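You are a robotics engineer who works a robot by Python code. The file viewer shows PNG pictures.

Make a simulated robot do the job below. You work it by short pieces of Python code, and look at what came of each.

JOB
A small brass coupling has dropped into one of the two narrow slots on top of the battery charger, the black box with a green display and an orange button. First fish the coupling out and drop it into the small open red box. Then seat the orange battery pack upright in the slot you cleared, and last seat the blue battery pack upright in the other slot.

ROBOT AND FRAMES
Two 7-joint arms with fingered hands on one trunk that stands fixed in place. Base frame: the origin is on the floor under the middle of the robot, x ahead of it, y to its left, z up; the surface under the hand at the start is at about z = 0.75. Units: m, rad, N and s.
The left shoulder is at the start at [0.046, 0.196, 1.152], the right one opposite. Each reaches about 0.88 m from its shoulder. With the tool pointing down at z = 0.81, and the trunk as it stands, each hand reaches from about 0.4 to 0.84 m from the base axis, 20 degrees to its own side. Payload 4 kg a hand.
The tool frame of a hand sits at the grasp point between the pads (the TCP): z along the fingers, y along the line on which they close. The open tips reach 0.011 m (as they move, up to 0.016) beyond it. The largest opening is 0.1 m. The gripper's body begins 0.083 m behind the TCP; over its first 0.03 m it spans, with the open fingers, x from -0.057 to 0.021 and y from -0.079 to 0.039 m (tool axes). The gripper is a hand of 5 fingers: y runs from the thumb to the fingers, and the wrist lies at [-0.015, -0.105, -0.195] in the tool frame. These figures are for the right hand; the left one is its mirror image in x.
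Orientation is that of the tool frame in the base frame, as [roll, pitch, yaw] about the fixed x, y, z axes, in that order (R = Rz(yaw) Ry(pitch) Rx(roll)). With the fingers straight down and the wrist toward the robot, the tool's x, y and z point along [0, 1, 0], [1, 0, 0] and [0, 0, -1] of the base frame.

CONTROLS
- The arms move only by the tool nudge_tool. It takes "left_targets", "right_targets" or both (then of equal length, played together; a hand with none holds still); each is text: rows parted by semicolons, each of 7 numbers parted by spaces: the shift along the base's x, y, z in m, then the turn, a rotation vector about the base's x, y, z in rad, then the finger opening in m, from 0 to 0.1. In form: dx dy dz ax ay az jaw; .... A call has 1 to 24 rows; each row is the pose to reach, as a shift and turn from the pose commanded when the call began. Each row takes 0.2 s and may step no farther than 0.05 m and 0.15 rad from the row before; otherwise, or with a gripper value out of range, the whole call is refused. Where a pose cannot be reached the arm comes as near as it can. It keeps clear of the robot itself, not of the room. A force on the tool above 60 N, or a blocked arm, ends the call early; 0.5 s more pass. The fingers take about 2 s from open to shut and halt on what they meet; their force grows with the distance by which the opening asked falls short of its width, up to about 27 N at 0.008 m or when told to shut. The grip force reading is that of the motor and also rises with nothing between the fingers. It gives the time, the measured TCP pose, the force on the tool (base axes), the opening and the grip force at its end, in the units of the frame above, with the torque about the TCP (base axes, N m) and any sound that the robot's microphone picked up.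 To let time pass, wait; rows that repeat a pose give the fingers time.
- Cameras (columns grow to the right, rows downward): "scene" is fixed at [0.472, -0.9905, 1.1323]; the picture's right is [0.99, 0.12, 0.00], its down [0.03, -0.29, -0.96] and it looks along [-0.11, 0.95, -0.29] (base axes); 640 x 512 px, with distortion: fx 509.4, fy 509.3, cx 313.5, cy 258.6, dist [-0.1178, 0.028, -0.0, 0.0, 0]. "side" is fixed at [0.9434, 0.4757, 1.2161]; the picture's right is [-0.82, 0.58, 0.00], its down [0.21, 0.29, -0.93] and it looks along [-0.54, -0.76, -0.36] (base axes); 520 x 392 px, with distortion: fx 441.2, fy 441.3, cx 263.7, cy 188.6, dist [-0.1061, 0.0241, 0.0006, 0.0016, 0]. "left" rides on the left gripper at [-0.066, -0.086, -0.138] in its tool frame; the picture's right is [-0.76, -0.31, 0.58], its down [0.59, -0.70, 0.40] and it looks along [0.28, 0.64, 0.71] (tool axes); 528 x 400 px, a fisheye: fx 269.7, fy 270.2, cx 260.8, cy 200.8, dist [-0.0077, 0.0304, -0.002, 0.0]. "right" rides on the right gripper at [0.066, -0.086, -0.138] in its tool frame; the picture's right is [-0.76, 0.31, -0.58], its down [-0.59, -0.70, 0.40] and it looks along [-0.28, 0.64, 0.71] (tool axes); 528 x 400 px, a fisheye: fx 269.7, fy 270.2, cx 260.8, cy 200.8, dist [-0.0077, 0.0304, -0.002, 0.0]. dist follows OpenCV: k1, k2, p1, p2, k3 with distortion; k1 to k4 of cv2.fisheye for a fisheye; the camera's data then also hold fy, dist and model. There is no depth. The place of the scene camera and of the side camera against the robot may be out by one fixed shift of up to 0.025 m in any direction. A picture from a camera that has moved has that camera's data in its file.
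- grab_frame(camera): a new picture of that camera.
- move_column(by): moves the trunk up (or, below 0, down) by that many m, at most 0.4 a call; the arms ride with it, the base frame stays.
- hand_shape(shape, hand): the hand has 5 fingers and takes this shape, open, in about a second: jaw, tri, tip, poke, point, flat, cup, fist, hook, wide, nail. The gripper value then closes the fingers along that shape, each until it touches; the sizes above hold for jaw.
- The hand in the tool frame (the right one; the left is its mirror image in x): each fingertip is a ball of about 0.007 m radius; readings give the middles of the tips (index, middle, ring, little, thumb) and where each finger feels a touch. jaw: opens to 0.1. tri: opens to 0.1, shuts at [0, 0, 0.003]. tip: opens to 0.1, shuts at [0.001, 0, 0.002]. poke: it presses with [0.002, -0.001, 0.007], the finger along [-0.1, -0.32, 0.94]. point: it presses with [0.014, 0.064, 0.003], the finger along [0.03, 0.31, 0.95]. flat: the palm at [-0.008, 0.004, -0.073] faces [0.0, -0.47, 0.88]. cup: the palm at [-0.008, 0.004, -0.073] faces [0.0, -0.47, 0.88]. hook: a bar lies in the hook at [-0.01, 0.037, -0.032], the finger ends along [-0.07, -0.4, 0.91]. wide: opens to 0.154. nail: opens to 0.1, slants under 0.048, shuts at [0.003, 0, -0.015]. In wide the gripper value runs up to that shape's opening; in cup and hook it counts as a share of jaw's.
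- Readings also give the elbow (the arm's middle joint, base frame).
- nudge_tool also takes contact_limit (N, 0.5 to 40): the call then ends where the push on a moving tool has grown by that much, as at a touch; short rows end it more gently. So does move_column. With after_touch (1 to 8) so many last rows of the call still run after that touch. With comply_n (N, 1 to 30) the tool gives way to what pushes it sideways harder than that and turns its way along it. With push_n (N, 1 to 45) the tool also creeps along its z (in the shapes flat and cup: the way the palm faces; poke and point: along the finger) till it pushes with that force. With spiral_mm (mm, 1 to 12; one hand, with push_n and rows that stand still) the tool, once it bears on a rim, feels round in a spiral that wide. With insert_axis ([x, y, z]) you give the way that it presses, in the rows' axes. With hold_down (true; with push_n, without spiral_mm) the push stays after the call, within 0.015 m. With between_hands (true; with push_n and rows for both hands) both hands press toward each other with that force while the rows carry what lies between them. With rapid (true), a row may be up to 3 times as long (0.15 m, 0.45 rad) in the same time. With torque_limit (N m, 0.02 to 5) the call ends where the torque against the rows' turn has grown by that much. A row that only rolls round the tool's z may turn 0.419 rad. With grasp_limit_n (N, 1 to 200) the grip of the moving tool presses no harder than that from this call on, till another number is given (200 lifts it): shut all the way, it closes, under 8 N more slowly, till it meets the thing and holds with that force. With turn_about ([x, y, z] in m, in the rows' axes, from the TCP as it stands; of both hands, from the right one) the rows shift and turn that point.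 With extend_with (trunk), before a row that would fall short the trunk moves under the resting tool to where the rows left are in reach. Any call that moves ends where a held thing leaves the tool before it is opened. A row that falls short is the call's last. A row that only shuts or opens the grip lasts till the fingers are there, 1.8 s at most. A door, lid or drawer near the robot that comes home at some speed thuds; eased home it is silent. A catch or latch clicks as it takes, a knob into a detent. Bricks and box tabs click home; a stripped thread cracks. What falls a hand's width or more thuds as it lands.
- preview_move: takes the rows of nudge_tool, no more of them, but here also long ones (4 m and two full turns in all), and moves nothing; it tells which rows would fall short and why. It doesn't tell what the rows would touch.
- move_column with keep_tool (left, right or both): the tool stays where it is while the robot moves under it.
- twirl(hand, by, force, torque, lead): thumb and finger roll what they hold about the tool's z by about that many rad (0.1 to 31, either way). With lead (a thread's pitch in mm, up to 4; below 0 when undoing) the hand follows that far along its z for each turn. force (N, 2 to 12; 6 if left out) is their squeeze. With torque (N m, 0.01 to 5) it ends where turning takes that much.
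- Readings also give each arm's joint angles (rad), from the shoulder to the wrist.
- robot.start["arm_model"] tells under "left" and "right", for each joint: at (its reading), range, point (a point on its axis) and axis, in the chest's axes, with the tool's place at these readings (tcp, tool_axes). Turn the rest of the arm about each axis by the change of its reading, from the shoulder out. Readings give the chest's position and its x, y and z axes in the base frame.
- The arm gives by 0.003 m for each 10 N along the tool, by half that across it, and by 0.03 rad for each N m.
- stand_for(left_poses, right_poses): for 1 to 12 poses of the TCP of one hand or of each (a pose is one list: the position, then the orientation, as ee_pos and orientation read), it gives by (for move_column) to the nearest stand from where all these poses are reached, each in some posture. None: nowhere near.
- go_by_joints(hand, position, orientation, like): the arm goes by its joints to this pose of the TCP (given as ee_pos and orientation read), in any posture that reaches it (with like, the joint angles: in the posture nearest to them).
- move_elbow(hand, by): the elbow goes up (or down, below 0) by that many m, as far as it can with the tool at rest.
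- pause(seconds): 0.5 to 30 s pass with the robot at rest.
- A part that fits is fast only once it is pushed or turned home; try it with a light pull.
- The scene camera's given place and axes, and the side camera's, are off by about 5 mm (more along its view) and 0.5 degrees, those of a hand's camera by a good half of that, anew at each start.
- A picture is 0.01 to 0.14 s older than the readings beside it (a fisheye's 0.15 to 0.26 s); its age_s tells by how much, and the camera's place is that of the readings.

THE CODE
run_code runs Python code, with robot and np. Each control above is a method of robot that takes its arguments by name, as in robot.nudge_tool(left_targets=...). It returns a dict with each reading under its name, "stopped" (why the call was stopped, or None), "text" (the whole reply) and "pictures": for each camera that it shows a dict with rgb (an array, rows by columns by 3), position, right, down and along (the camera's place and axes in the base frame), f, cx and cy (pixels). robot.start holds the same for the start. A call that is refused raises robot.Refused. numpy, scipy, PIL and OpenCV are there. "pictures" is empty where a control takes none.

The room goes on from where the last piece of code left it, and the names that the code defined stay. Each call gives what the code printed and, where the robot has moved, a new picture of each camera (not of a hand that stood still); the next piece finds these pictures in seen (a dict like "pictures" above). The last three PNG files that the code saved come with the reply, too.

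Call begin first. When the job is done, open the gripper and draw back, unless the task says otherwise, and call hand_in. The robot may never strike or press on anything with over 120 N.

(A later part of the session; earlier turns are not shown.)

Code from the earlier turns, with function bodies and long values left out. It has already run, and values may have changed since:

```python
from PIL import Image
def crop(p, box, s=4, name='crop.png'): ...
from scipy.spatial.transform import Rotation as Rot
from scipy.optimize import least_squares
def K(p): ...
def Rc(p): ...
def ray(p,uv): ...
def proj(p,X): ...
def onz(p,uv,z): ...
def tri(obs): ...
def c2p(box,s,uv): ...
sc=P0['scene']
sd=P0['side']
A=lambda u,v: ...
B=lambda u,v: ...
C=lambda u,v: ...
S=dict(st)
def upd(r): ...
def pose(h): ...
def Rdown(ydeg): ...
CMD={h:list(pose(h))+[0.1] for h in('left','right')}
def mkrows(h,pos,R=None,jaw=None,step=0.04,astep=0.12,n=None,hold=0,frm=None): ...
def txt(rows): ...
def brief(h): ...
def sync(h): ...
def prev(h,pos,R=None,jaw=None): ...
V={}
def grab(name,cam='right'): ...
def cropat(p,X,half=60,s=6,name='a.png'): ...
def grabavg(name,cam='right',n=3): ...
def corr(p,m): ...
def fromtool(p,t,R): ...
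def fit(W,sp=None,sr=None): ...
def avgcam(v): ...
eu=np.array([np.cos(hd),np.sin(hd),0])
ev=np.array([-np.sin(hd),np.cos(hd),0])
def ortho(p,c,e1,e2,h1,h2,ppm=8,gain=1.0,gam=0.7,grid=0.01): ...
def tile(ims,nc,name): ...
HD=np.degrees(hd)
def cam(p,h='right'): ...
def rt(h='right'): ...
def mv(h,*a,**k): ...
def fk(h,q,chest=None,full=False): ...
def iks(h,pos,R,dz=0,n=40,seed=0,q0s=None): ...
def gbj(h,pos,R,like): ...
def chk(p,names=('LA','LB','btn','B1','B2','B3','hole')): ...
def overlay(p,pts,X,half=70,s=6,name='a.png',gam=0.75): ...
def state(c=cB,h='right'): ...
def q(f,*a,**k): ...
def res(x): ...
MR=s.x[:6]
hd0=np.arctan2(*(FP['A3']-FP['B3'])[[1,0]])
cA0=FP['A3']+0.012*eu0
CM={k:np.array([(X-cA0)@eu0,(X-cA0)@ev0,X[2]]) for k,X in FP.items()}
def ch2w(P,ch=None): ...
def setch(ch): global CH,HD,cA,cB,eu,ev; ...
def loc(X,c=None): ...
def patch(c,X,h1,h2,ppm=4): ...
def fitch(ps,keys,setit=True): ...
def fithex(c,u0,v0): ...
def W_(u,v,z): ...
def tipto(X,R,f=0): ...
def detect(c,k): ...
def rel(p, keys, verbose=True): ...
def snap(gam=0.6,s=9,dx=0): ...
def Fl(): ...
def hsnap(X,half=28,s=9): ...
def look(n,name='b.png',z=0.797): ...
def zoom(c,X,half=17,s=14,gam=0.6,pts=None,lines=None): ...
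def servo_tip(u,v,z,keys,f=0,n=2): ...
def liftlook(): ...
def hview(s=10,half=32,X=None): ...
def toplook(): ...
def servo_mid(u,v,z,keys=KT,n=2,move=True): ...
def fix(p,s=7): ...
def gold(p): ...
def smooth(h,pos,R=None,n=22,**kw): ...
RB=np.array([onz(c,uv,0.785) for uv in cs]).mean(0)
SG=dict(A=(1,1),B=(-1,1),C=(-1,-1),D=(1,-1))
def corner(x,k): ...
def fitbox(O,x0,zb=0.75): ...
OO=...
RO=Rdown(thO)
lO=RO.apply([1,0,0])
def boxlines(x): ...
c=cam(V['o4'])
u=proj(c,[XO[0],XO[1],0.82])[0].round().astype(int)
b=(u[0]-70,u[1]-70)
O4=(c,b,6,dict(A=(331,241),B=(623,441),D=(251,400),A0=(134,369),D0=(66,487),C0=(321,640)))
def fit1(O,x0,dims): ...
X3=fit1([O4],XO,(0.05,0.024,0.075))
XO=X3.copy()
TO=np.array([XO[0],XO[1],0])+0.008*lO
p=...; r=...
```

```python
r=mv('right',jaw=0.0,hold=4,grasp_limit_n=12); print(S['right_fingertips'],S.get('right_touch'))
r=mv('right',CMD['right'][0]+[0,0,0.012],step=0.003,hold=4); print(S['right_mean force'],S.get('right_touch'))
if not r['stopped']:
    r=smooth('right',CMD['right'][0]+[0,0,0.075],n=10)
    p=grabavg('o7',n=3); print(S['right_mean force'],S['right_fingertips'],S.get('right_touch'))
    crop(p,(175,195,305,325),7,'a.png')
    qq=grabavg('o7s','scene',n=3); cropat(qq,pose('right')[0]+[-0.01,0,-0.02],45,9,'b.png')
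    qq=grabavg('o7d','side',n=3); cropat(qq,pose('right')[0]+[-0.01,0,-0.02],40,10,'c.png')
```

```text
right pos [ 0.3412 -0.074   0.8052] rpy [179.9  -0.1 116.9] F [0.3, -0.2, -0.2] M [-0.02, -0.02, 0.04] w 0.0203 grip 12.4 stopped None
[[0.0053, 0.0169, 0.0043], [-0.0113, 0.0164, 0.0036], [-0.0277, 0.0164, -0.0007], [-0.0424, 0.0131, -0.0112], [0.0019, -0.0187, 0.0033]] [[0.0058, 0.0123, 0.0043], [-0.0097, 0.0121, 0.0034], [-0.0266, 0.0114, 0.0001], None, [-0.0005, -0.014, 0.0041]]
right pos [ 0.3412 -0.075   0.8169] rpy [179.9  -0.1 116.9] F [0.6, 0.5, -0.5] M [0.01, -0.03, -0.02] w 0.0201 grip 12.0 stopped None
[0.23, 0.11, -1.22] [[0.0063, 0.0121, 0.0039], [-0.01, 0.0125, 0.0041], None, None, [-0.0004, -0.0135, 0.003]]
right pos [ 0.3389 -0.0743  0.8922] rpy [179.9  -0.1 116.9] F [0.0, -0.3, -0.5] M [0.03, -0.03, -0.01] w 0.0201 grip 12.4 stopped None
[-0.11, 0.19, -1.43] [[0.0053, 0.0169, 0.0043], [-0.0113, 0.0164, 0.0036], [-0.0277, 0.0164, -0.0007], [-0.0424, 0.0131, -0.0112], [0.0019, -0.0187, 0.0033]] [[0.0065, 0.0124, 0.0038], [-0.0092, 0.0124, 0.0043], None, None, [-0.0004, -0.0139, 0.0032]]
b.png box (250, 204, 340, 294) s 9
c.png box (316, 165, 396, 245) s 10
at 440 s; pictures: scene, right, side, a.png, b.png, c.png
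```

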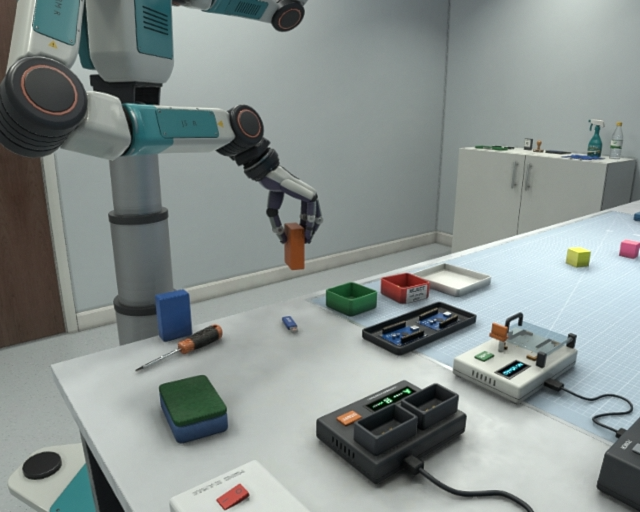

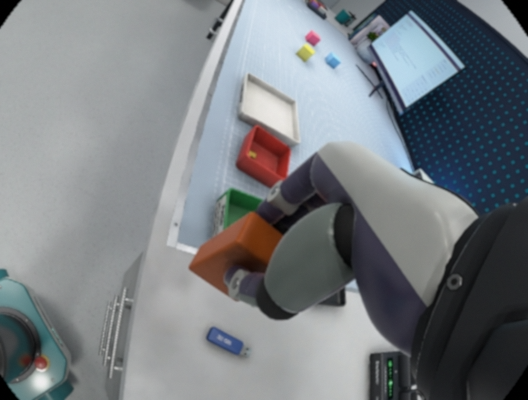

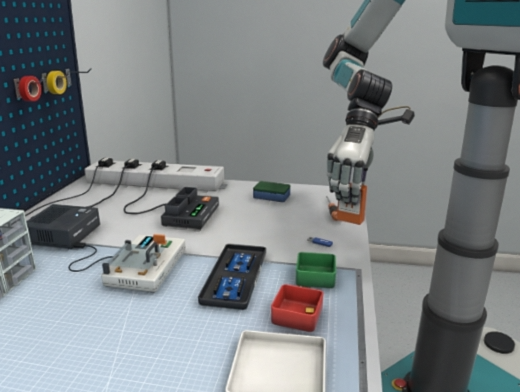

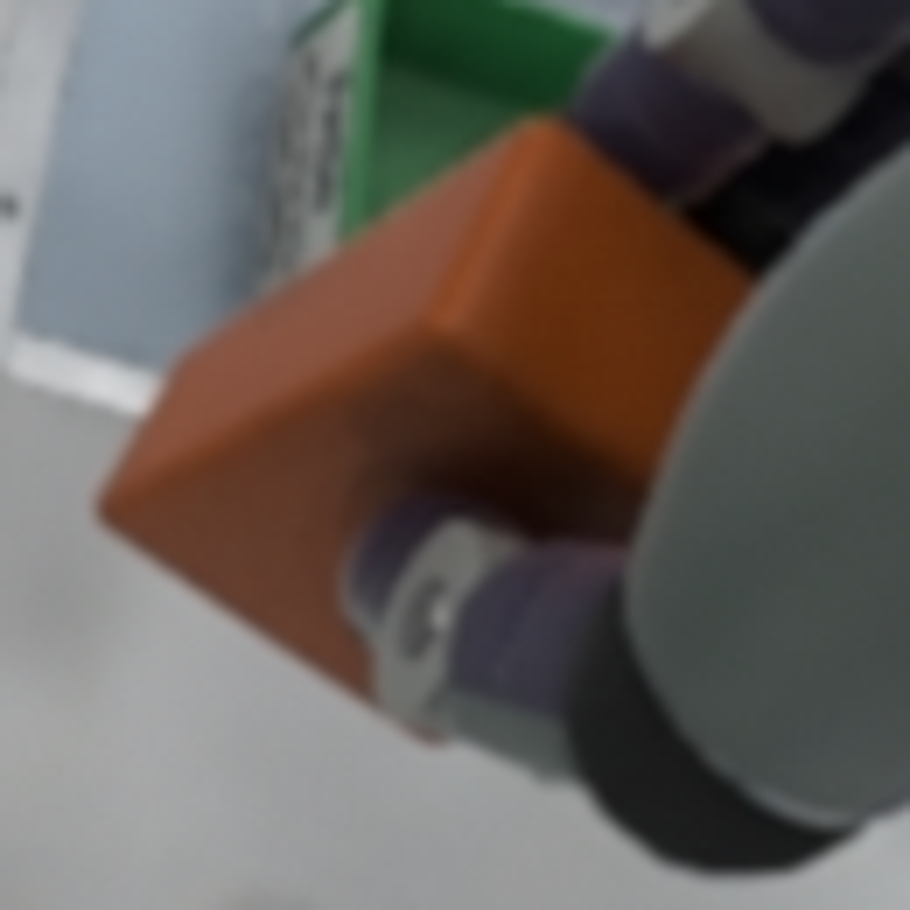

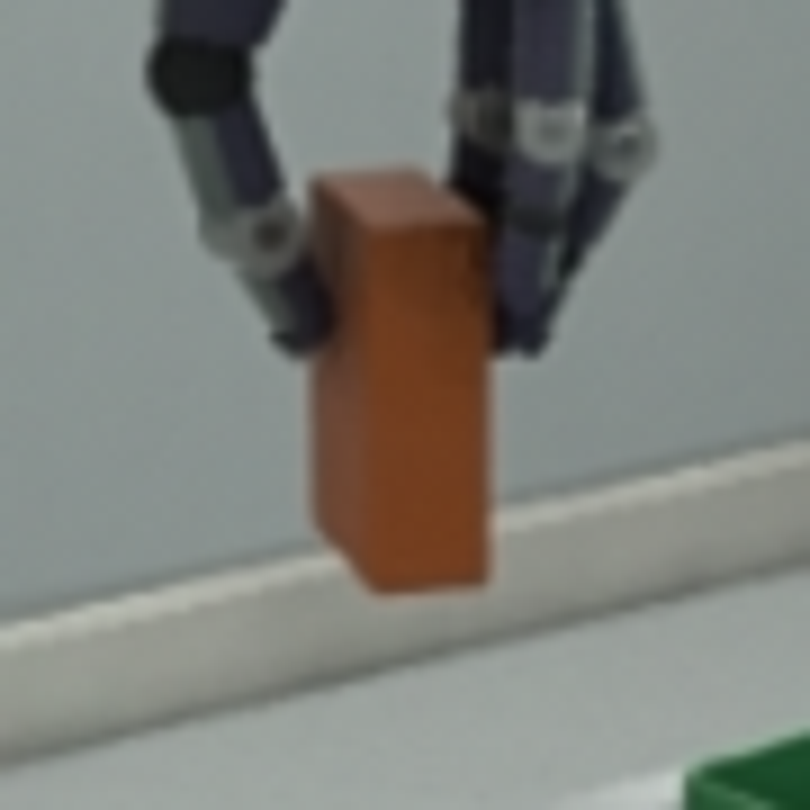

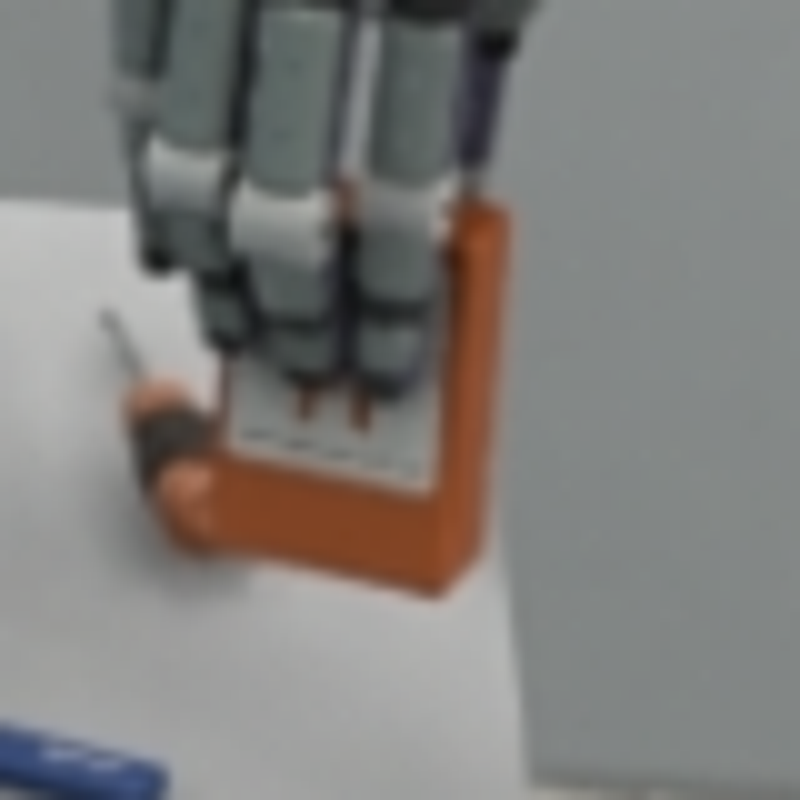

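```python
TC=corr(fromtool(V['o7'],np.zeros(3),Rot.identity()),MR)   # camera in the tool frame
DIM=np.array([0.05,0.024,0.075])
def pcorner(y,k):
    a,b=SG[k[0]]; P=np.array([a*DIM[0]/2,b*DIM[1]/2,0 if k.endswith('0') else -DIM[2]])
    return y[:3]+Rot.from_rotvec(y[3:]).apply(P)    # y[:3]: middle of the pack's bottom in the tool frame
EDG=[('A','B'),('B','C'),('C','D'),('D','A'),('A0','B0'),('B0','C0'),('C0','D0'),('D0','A0'),('A','A0'),('B','B0'),('C','C0'),('D','D0')]
def fithand(pts,lines,b,s,y0):
    def res(y):
        r=[proj(TC,pcorner(y,k))[0]-np.array(c2p(b,s,uv)) for k,uv in pts.items()]; r=list(np.concatenate(r)/0.5)
        for (k1,k2),uv in lines:
            Pq=proj(TC,np.linspace(pcorner(y,k1),pcorner(y,k2),30)); u=np.array(c2p(b,s,uv)); i=min(np.argmin(np.linalg.norm(Pq-u,axis=1)),28)
            d=Pq[i+1]-Pq[i]; d/=np.linalg.norm(d); r.append((d[0]*(u-Pq[i])[1]-d[1]*(u-Pq[i])[0])/0.5)
        return np.r_[r,(y-y0)/np.array([.002,.003,.002,.05,.03,.04])]
    s_=least_squares(res,y0,x_scale=[.001]*3+[.01]*3); y=s_.x
    print('bottom mm',np.round(y[:3]*1000,1),'rot deg',np.round(np.degrees(y[3:]),1),'res',np.round(s_.fun[:-6]*0.5,1)); return y
YO=fithand(dict(A=(541,106),D=(428,318),A0=(180,358),D0=(91,512)),[(('A','B'),(750,272)),(('D0','C0'),(370,705))],(175,195),7,np.array([-0.008,0,0.054,0,0,0]))
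Ri=Rdown(HD-90)
def packtool(y,u,v,zb,c=None):
    # tool pose that holds the pack upright along the slot, its bottom's middle at (u,v,zb)
    R=Ri*Rot.from_rotvec(y[3:]).inv(); return W_(u,v,zb)-R.apply(y[:3]),R
t,R=packtool(YO,0,0,0.84); print(t); prev('right',t,R)
r=smooth('right',[0.46,-0.27,0.895],Rdown(-8),n=18)
if not r['stopped']: r=smooth('right',t,R,n=18)
print(S['right_joint angles'])
p=grabavg('i1',n=2); c=dict(TC); c['rgb']=p['rgb']
Image.fromarray(zoom(c,[0,0,0.02],75,6,0.8,lines=[(pcorner(YO,a),pcorner(YO,b)) for a,b in EDG])).save('a.png')
```

```text
bottom mm [-5.9 -2.3 53.8] rot deg [ 1.1 -0.5  2.5] res [-0.5 -0.1  0.5 -0.1  0.5 -0.7 -0.3  0.6 -0.4  0.1]
[ 0.5622 -0.4496  0.8939]
every row is in reach
right fingertips at the last pose, as now bent (base frame): [[0.578, -0.458, 0.891], [0.567, -0.47, 0.891], [0.555, -0.482, 0.895], [0.542, -0.489, 0.905], [0.549, -0.436, 0.891]]
right pos [ 0.4591 -0.2711  0.8964] rpy [180.    0.   82.3] F [-0.5, 0.6, -1.0] M [0.04, -0.02, 0.03] w 0.0201 grip 12.0 stopped None
right pos [ 0.5615 -0.4515  0.8938] rpy [178.8  -0.6  46.2] F [0.0, 0.8, -1.3] M [-0.05, -0.03, -0.02] w 0.0196 grip 12.1 stopped None
[0.422, 0.646, -0.447, 1.168, 0.175, -1.0, 1.066]
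at 449 s; pictures: scene, right, side, a.png
```

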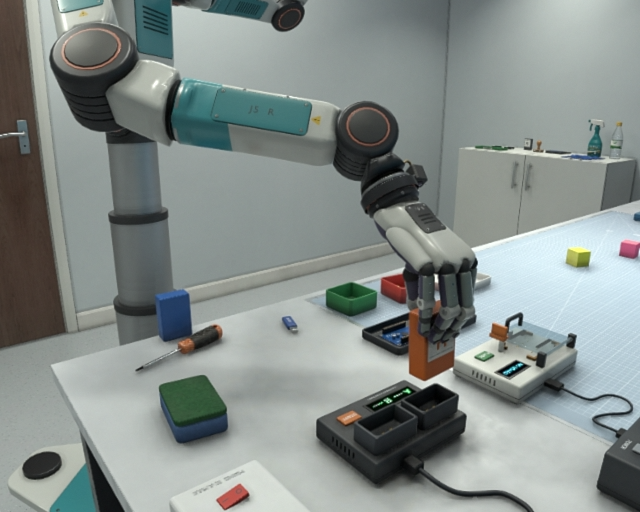

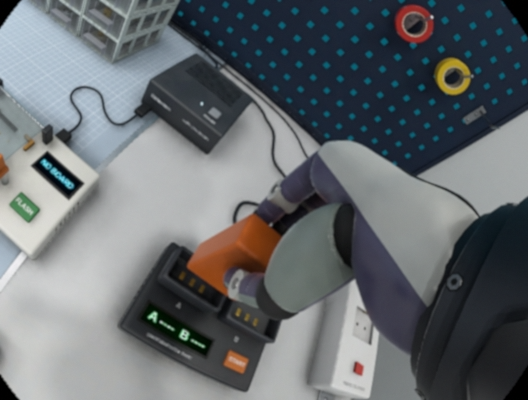

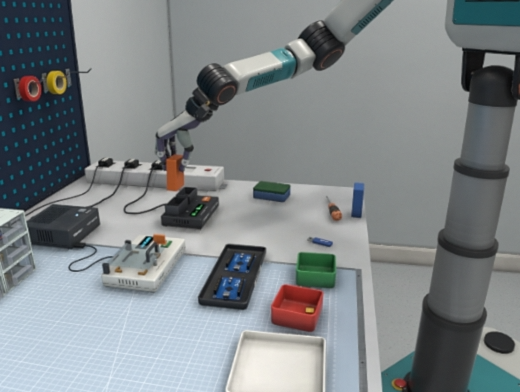

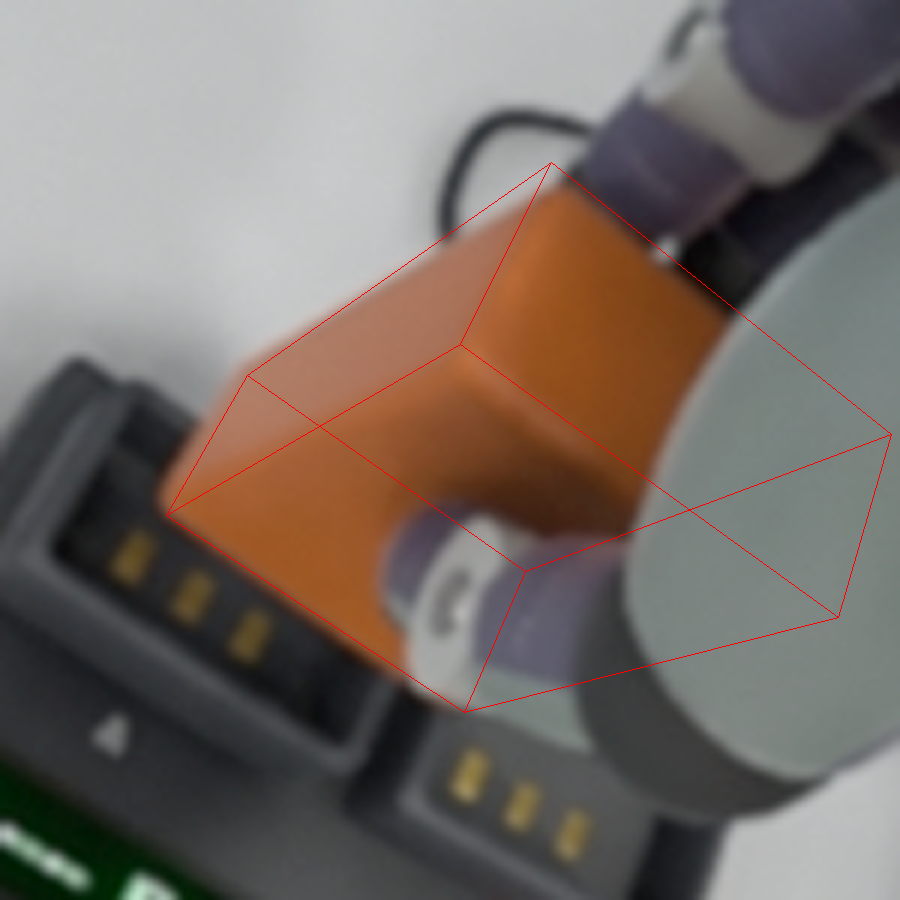

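```python
def rimlines(u0=0,z=0.804):
    L=[]
    for a,b in((0.028,0.0153),(0.0315,0.0188)):
        Pq=[W_(u0+sa*a,sb*b,z) for sa,sb in((1,1),(-1,1),(-1,-1),(1,-1))]; L+=[(Pq[i],Pq[i-1]) for i in range(4)]
    return L
def fixcam(p,pts,uvs):
    def mk(x):
        c=dict(p); c['position']=np.array(p['position'])+x[:3]; c['right'],c['down'],c['along']=(Rot.from_rotvec(x[3:]).as_matrix()@Rc(p)).T; return c
    s=least_squares(lambda x:np.r_[((proj(mk(x),pts)-uvs)/0.5).ravel(),x/np.array([.015]*3+[.009]*3)],np.zeros(6),x_scale=.001)
    print(np.round(s.x*1000,1),np.round(s.fun[:-6]*0.5,1)); return mk(s.x)
ch0=np.array([cA0[0],cA0[1],hd0]); w0=lambda k:ch2w(CM[k],ch0)[0]
XOt=np.array([XO[0],XO[1],0.826]); 
SC=fixcam(sc,np.array([w0('hole'),w0('btn'),w0('DA'),w0('DB'),XOt,RB]),np.array([A(771,245),A(293,343),A(628,183),A(520,242),B(529,93),B(858,122)]))
SD=fixcam(sd,np.array([w0('hole'),w0('btn'),w0('DA'),w0('DB'),XOt,RB]),np.array([C(150,177),C(265,155),C(219,214),C(233,196),C(836,259),C(627,558)]))
def withrgb(c,p): c=dict(c); c['rgb']=p['rgb']; return c
def trio(y=None,u0=0,keys=('LA','LB','btn','DA','DB'),zc=0.835):
    ps=grabavg('s','scene',n=3); pd=grabavg('d','side',n=3); p=grabavg('h',n=2); t,Rt,c=rel(p,list(keys))
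    return withrgb(SC,ps),withrgb(SD,pd),c,t,Rt
def show(T,y,u0=0,zc=0.835):
    cs,cd,c,t,Rt=T
    L=rimlines(u0)+[(t+Rt.apply(pcorner(y,a)),t+Rt.apply(pcorner(y,b))) for a,b in EDG]
    X=W_(u0,0,zc)
    Image.fromarray(zoom(cs,X,55,8,0.7,lines=L)).save('a.png'); Image.fromarray(zoom(cd,X,30,14,0.7,lines=L)).save('b.png'); Image.fromarray(zoom(c,X,75,6,0.7,lines=L)).save('c.png')
t,R=packtool(YO,0,0,0.818); smooth('right',t,R,n=6)
T=trio(); show(T,YO)
```

```text
[12.8 10.4 -2.9 -4.5 -5.6  4. ] [-0.1  0.4 -0.3 -0.   0.7 -0.  -0.1 -0.4  0.2  0.3 -0.3 -0.1]
[ 7.3  5.1  3.1  1.7 -4.1  3.7] [-0.7  0.   0.1 -0.3 -0.1  0.8  0.6 -0.5  0.1  0.3  0.  -0.3]
right pos [ 0.5602 -0.4488  0.8732] rpy [178.7  -0.6  46.4] F [-0.4, 0.1, -1.0] M [-0.02, -0.01, -0.02] w 0.0196 grip 12.3 stopped None
rel tcp [  4.5   2.6 873.2] idx [ 11.7 -14.5 869.1] thb [  5.   22.6 869.5] hd -87.5 px res 0.33 corr [-0.1  1.6 -0.1 -0.1 -0.1 -3.2]
at 452 s; pictures: scene, right, side, a.png, b.png, c.png
```

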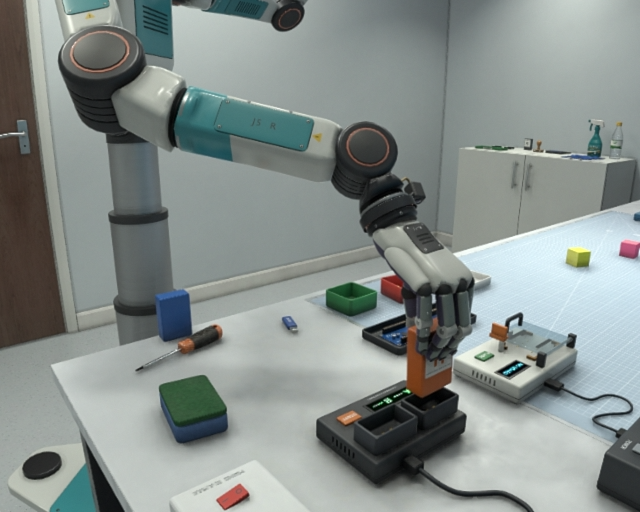

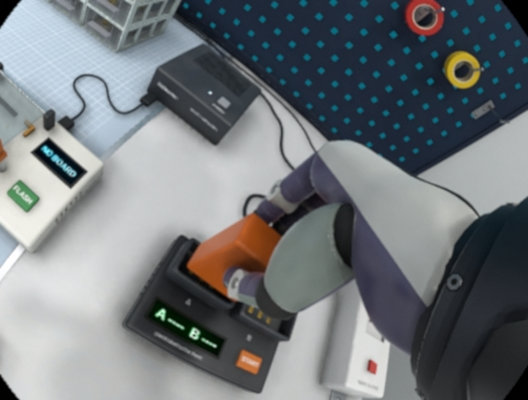

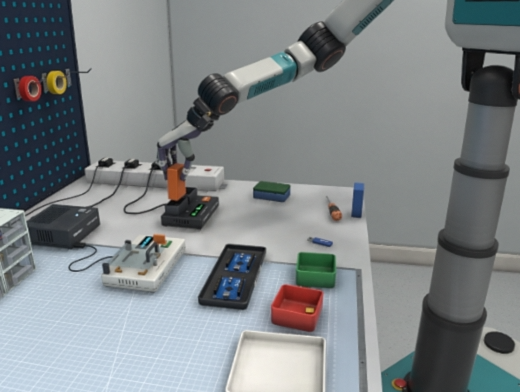

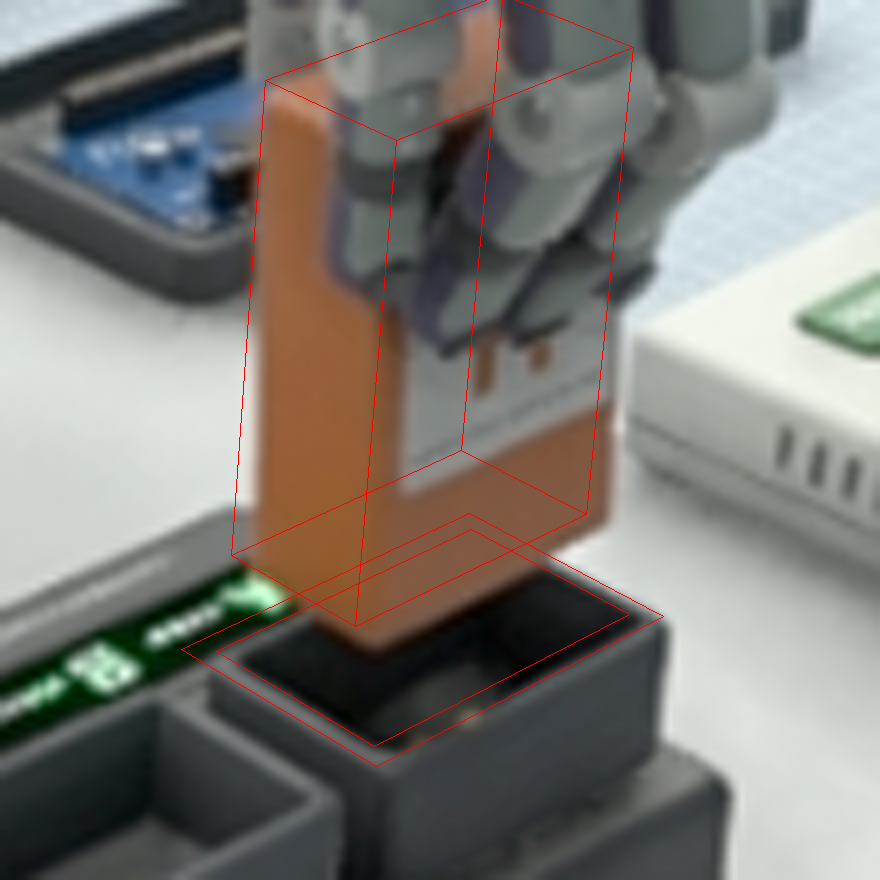

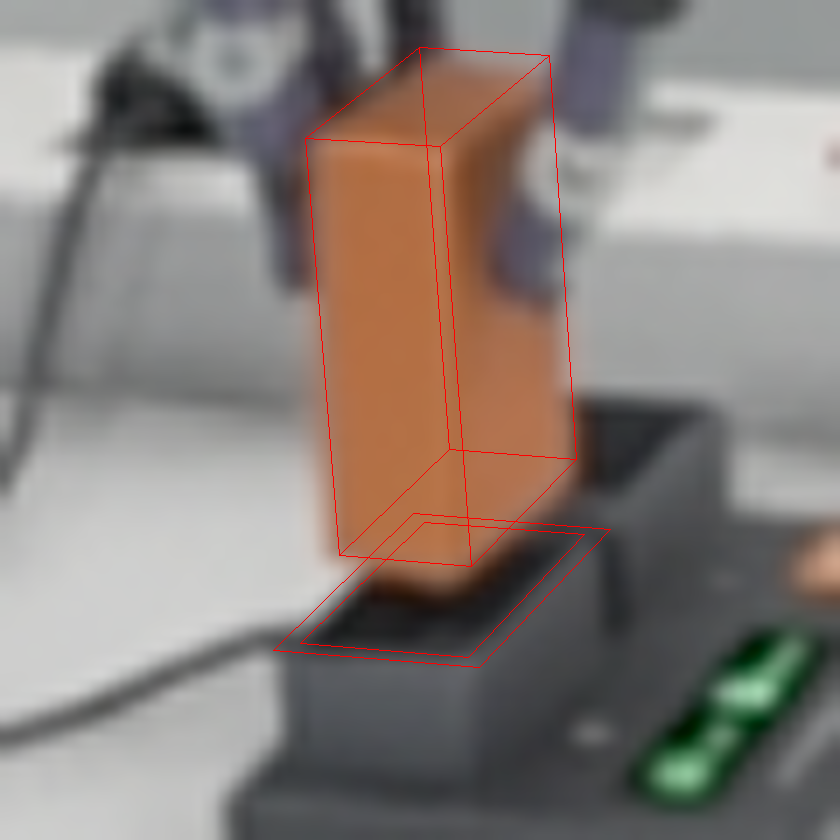

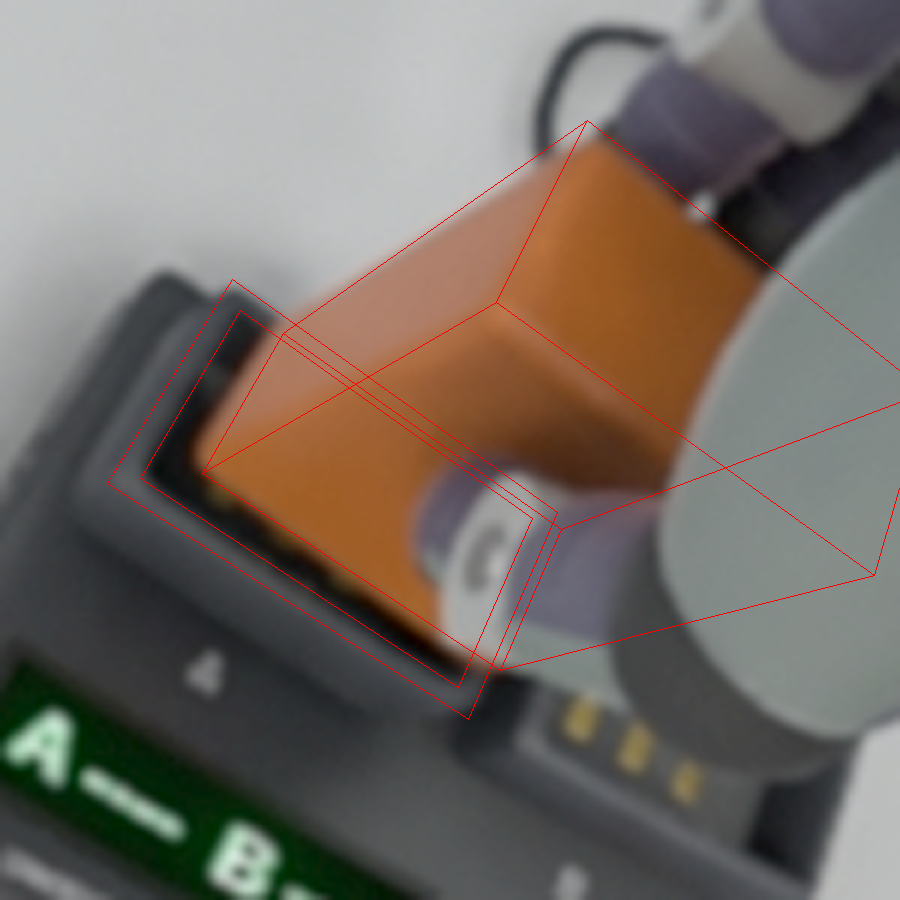

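```python
def reshift(c,keys):
    pts=ch2w(np.array([CM[k] for k in keys])); uv=np.array([proj(c,detect(c,k))[0] for k in keys])
    R=Rc(c)
    def mk(x): d=dict(c); d['position']=c['position']+R[:,0]*x[0]+R[:,1]*x[1]; return d
    s=least_squares(lambda x:(proj(mk(x),pts)-uv).ravel(),[0,0],x_scale=.001); print('shift',s.x*1000,np.round(s.fun,2)); return mk(s.x)
cs,cd,c,t,Rt=T
X=W_(0,0,0.835); bs=proj(cs,X)[0].round().astype(int)-55; bd=proj(cd,X)[0].round().astype(int)-30; bh=proj(c,X)[0].round().astype(int)-75
SC=reshift(cs,['btn','DB']); SD=reshift(cd,['btn','DA','DB'])
def fitall(T,views,y0):
    t,Rt=T[3:]
    def res(y):
        r=[]
        for c,b,s,pts,lines,sg in views:
            P_=lambda k:t+Rt.apply(pcorner(y,k))
            for k,uv in pts.items(): r+=list((proj(c,P_(k))[0]-np.array(c2p(b,s,uv)))/sg)
            for (k1,k2),uv in lines:
                Pq=proj(c,np.linspace(P_(k1),P_(k2),30)); u=np.array(c2p(b,s,uv)); i=min(np.argmin(np.linalg.norm(Pq-u,axis=1)),28)
                d=Pq[i+1]-Pq[i]; d/=np.linalg.norm(d); r.append((d[0]*(u-Pq[i])[1]-d[1]*(u-Pq[i])[0])/sg)
        return np.r_[r,(y-y0)/np.array([.005,.005,.004,.08,.08,.04])]
    s_=least_squares(res,y0,x_scale=[.001]*3+[.01]*3); y=s_.x
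    print('bottom mm',np.round(y[:3]*1000,1),'rot deg',np.round(np.degrees(y[3:]),1),'res',np.round(s_.fun[:-6],1)); return y
def packstate(T,y,u0=0):
    t,Rt=T[3:]; R=Rt*Rot.from_rotvec(y[3:]); up=-R.apply([0,0,1]); ax=R.apply([1,0,0]); b=loc(t+Rt.apply(y[:3]))
    print('pack bottom u,v,z mm',np.round((b-[u0,0,0])*1000,1),'lean u,v deg',np.round(np.degrees([up@eu,up@ev]),1),'yaw %.1f'%np.degrees(np.arctan2(ax@ev,ax@eu))); return b,R
YO2=fitall(T,[(SC,bs,8,dict(C=(264,86),C0=(251,582),B0=(374,656),A0=(613,523)),[(('A','A0'),(619,330))],0.5),
   (SD,bd,14,dict(A=(306,138)),[(('A','A0'),(322,520)),(('C','C0'),(578,420))],0.6),
   (c,bh,6,dict(A=(601,132),D=(500,316),A0=(280,321),D0=(189,456)),[(('D0','C0'),(440,640)),(('A','B'),(765,275))],0.7)],YO)
T=(SC,SD,c,t,Rt); b,R=packstate(T,YO2); show(T,YO2)
```

```text
shift [-1.9734 -0.9962] [ 0.16 -0.33 -0.17  0.35]
shift [ 1.2509 -0.3781] [ 0.02 -0.51  0.04  0.2  -0.07  0.28]
bottom mm [-4.6 -1.5 55.2] rot deg [-0.3  1.6  4.2] res [-0.2  4.1  0.2 -2.1 -0.2 -3.2 -0.6  0.   0.7 -0.3 -0.  -0.2 -1.6 -0.7  0.5 -0.  -0.6  0.4 -0.1  1.5  0.4  0.7 -1.1]
pack bottom u,v,z mm [  0.3   2.7 817.9] lean u,v deg [-2.1  1.5] yaw -1.6
at 452 s; pictures: a.png, b.png, c.png
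```

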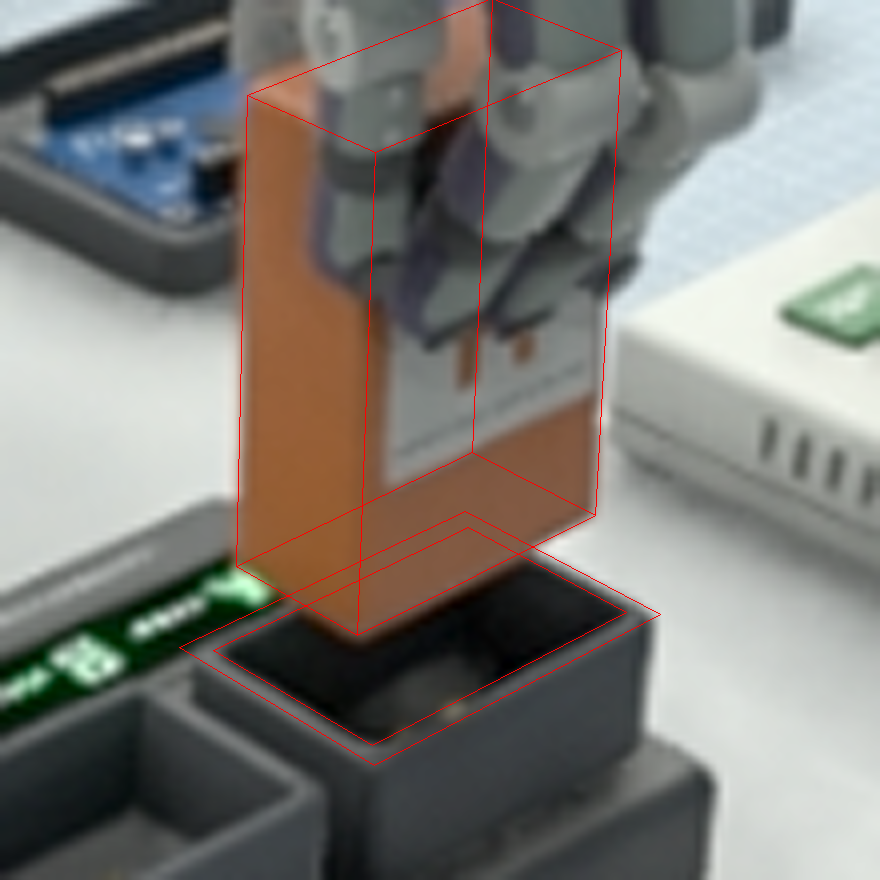

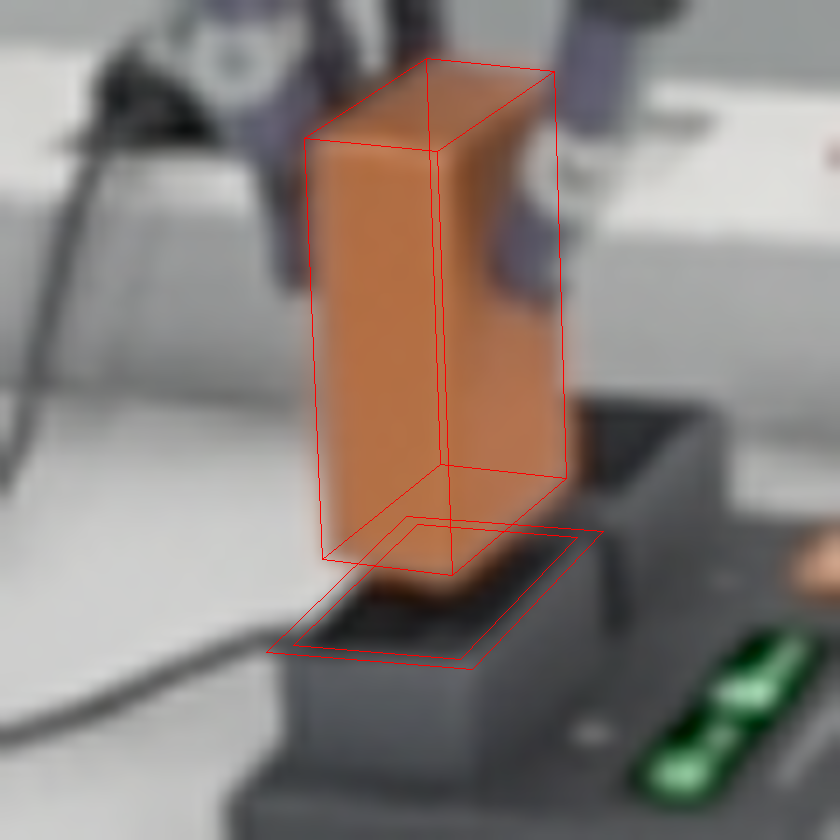

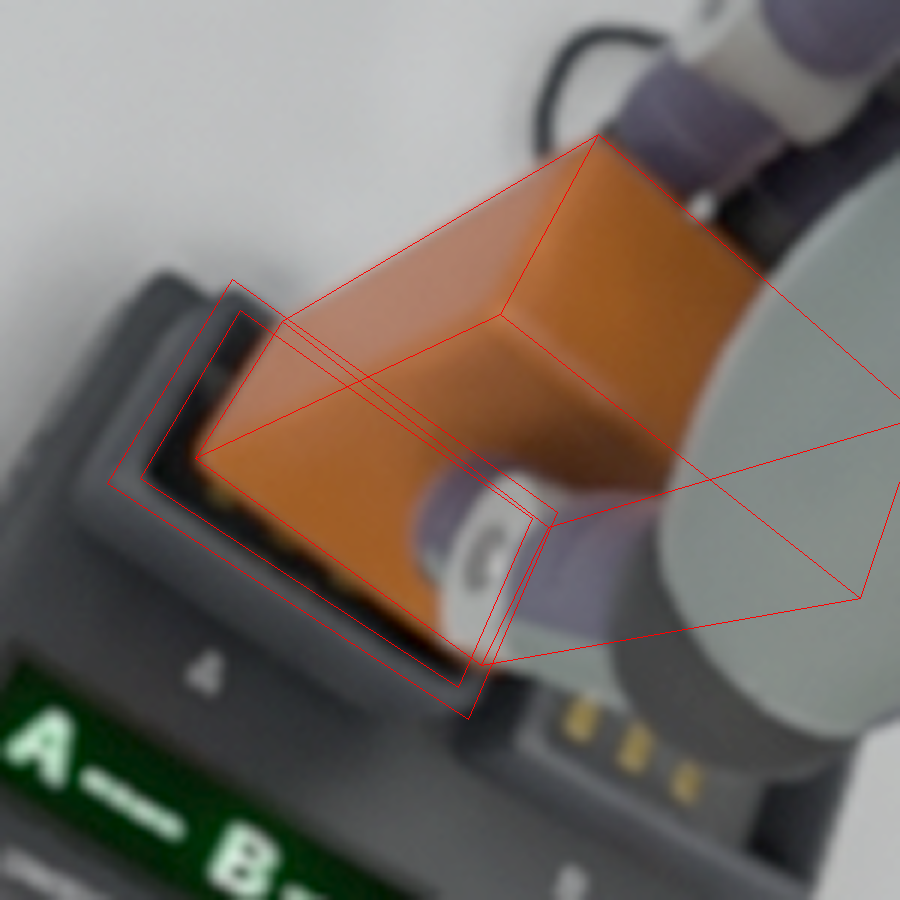

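```python
def correct(T,y,u0,zb,n=6):
    t,Rt=T[3:]; t2,R2=packtool(y,u0,0,zb)
    dR=R2*Rt.inv()
    return smooth('right',CMD['right'][0]+(t2-t),dR*CMD['right'][1],n=n)
correct(T,YO2,0,0.811)
T=trio(); b,R=packstate(T,YO2); show(T,YO2,zc=0.83)
```

```text
right pos [ 0.5646 -0.4512  0.8647] rpy [-179.6    1.1   48. ] F [-0.2, 0.8, -2.4] M [-0.01, 0.01, 0.02] w 0.0194 grip 11.7 stopped None
rel tcp [  5.5  -3.1 865.3] idx [ 13.  -19.9 860.6] thb [  5.3  17.  862.1] hd -85.9 px res 0.40 corr [-0.5  0.3  0.4 -0.6  0.2 -4.9]
pack bottom u,v,z mm [ -0.4  -1.6 810.2] lean u,v deg [-0.4 -0.1] yaw -0.1
at 455 s; pictures: scene, right, side, a.png, b.png, c.png
```

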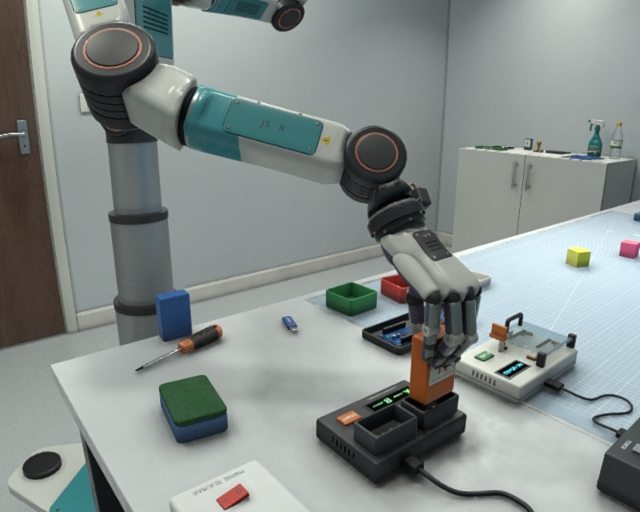

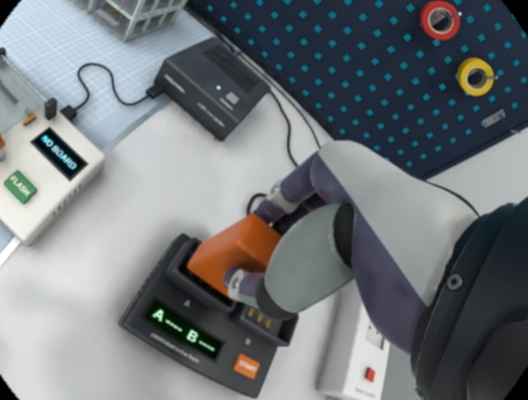

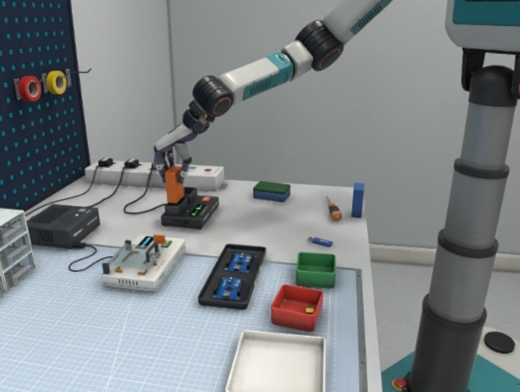

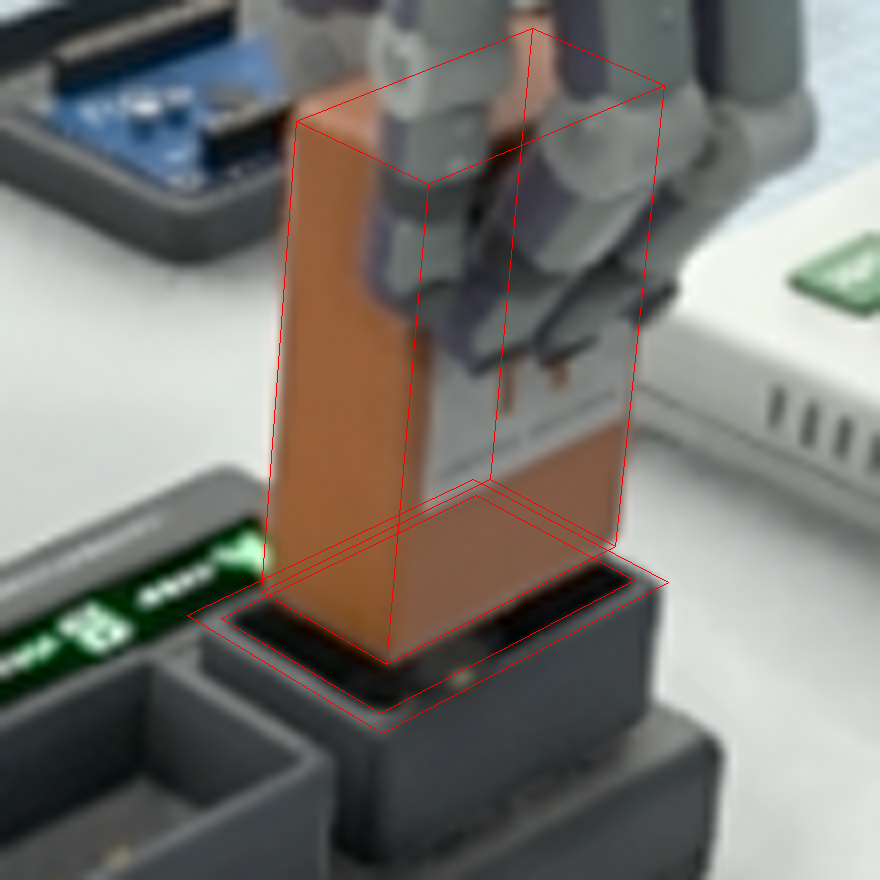

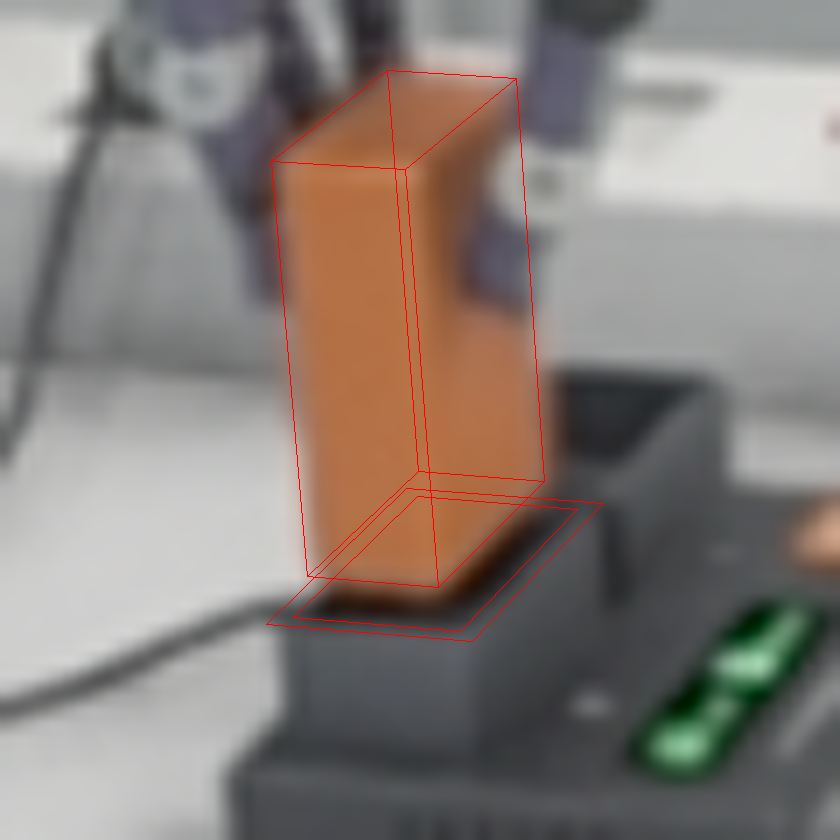

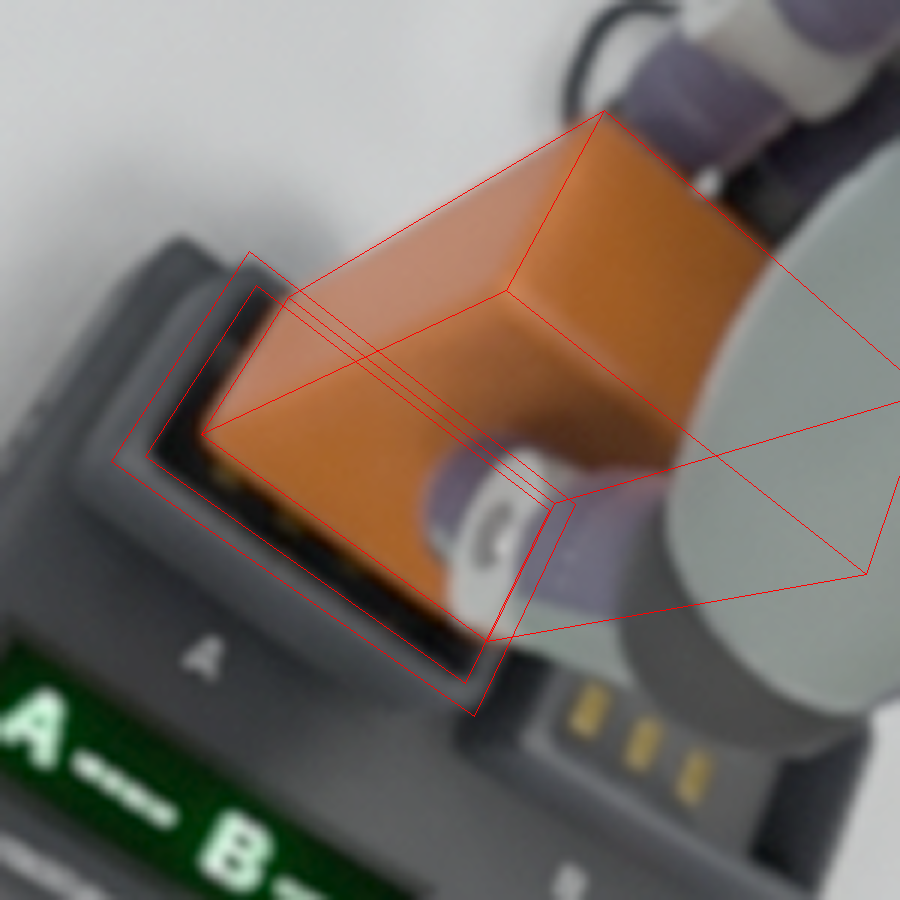

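```python
mv('right',CMD['right'][0]+0.001*ev+0.0003*eu,hold=2)
z1=pose('right')[0][2]
r=mv('right',CMD['right'][0]+[0,0,-0.032],step=0.0016,contact_limit=3)
print('sank mm',(z1-pose('right')[0][2])*1000,[l for l in r['text'].split('\n') if 'sound' in l or 'click' in l])
T=trio(keys=('btn','DA','DB')); b,R=packstate(T,YO2); show(T,YO2,zc=0.82); print(S['right_mean force'],S.get('right_touch'))
```

```text
right pos [ 0.5656 -0.4512  0.8655] rpy [-179.6    1.1   48. ] F [0.1, -0.6, 0.1] M [0.02, 0.0, 0.02] w 0.0194 grip 11.8 stopped None
right pos [ 0.5682 -0.4495  0.8402] rpy [-179.6    1.    48. ] F [0.8, -0.3, 0.1] M [-0.01, 0.01, 0.04] w 0.0198 grip 12.1 stopped stopped in row 20 (right hand): the force on the tool changed by as much as was asked; the commanded pose now lies on the row's line, as far along as the tool got
sank mm 25.3000000000001 []
rel tcp [  7.5  -3.1 839.7] idx [ 15.1 -19.9 834.9] thb [  7.3  17.  836.5] hd -85.7 px res 4.93 corr [-0.4  0.9 -0.9  0.5 -0.3 -0.3]
pack bottom u,v,z mm [  1.7  -1.6 784.6] lean u,v deg [-0.5 -0.1] yaw 0.2
[-0.18, 0.05, -1.01] [[0.0063, 0.0117, 0.0042], [-0.011, 0.0111, 0.0036], [-0.0271, 0.0086, 0.0003], None, [0.0004, -0.0136, 0.0032]]
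at 462 s; pictures: scene, right, side, a.png, b.png, c.png
```

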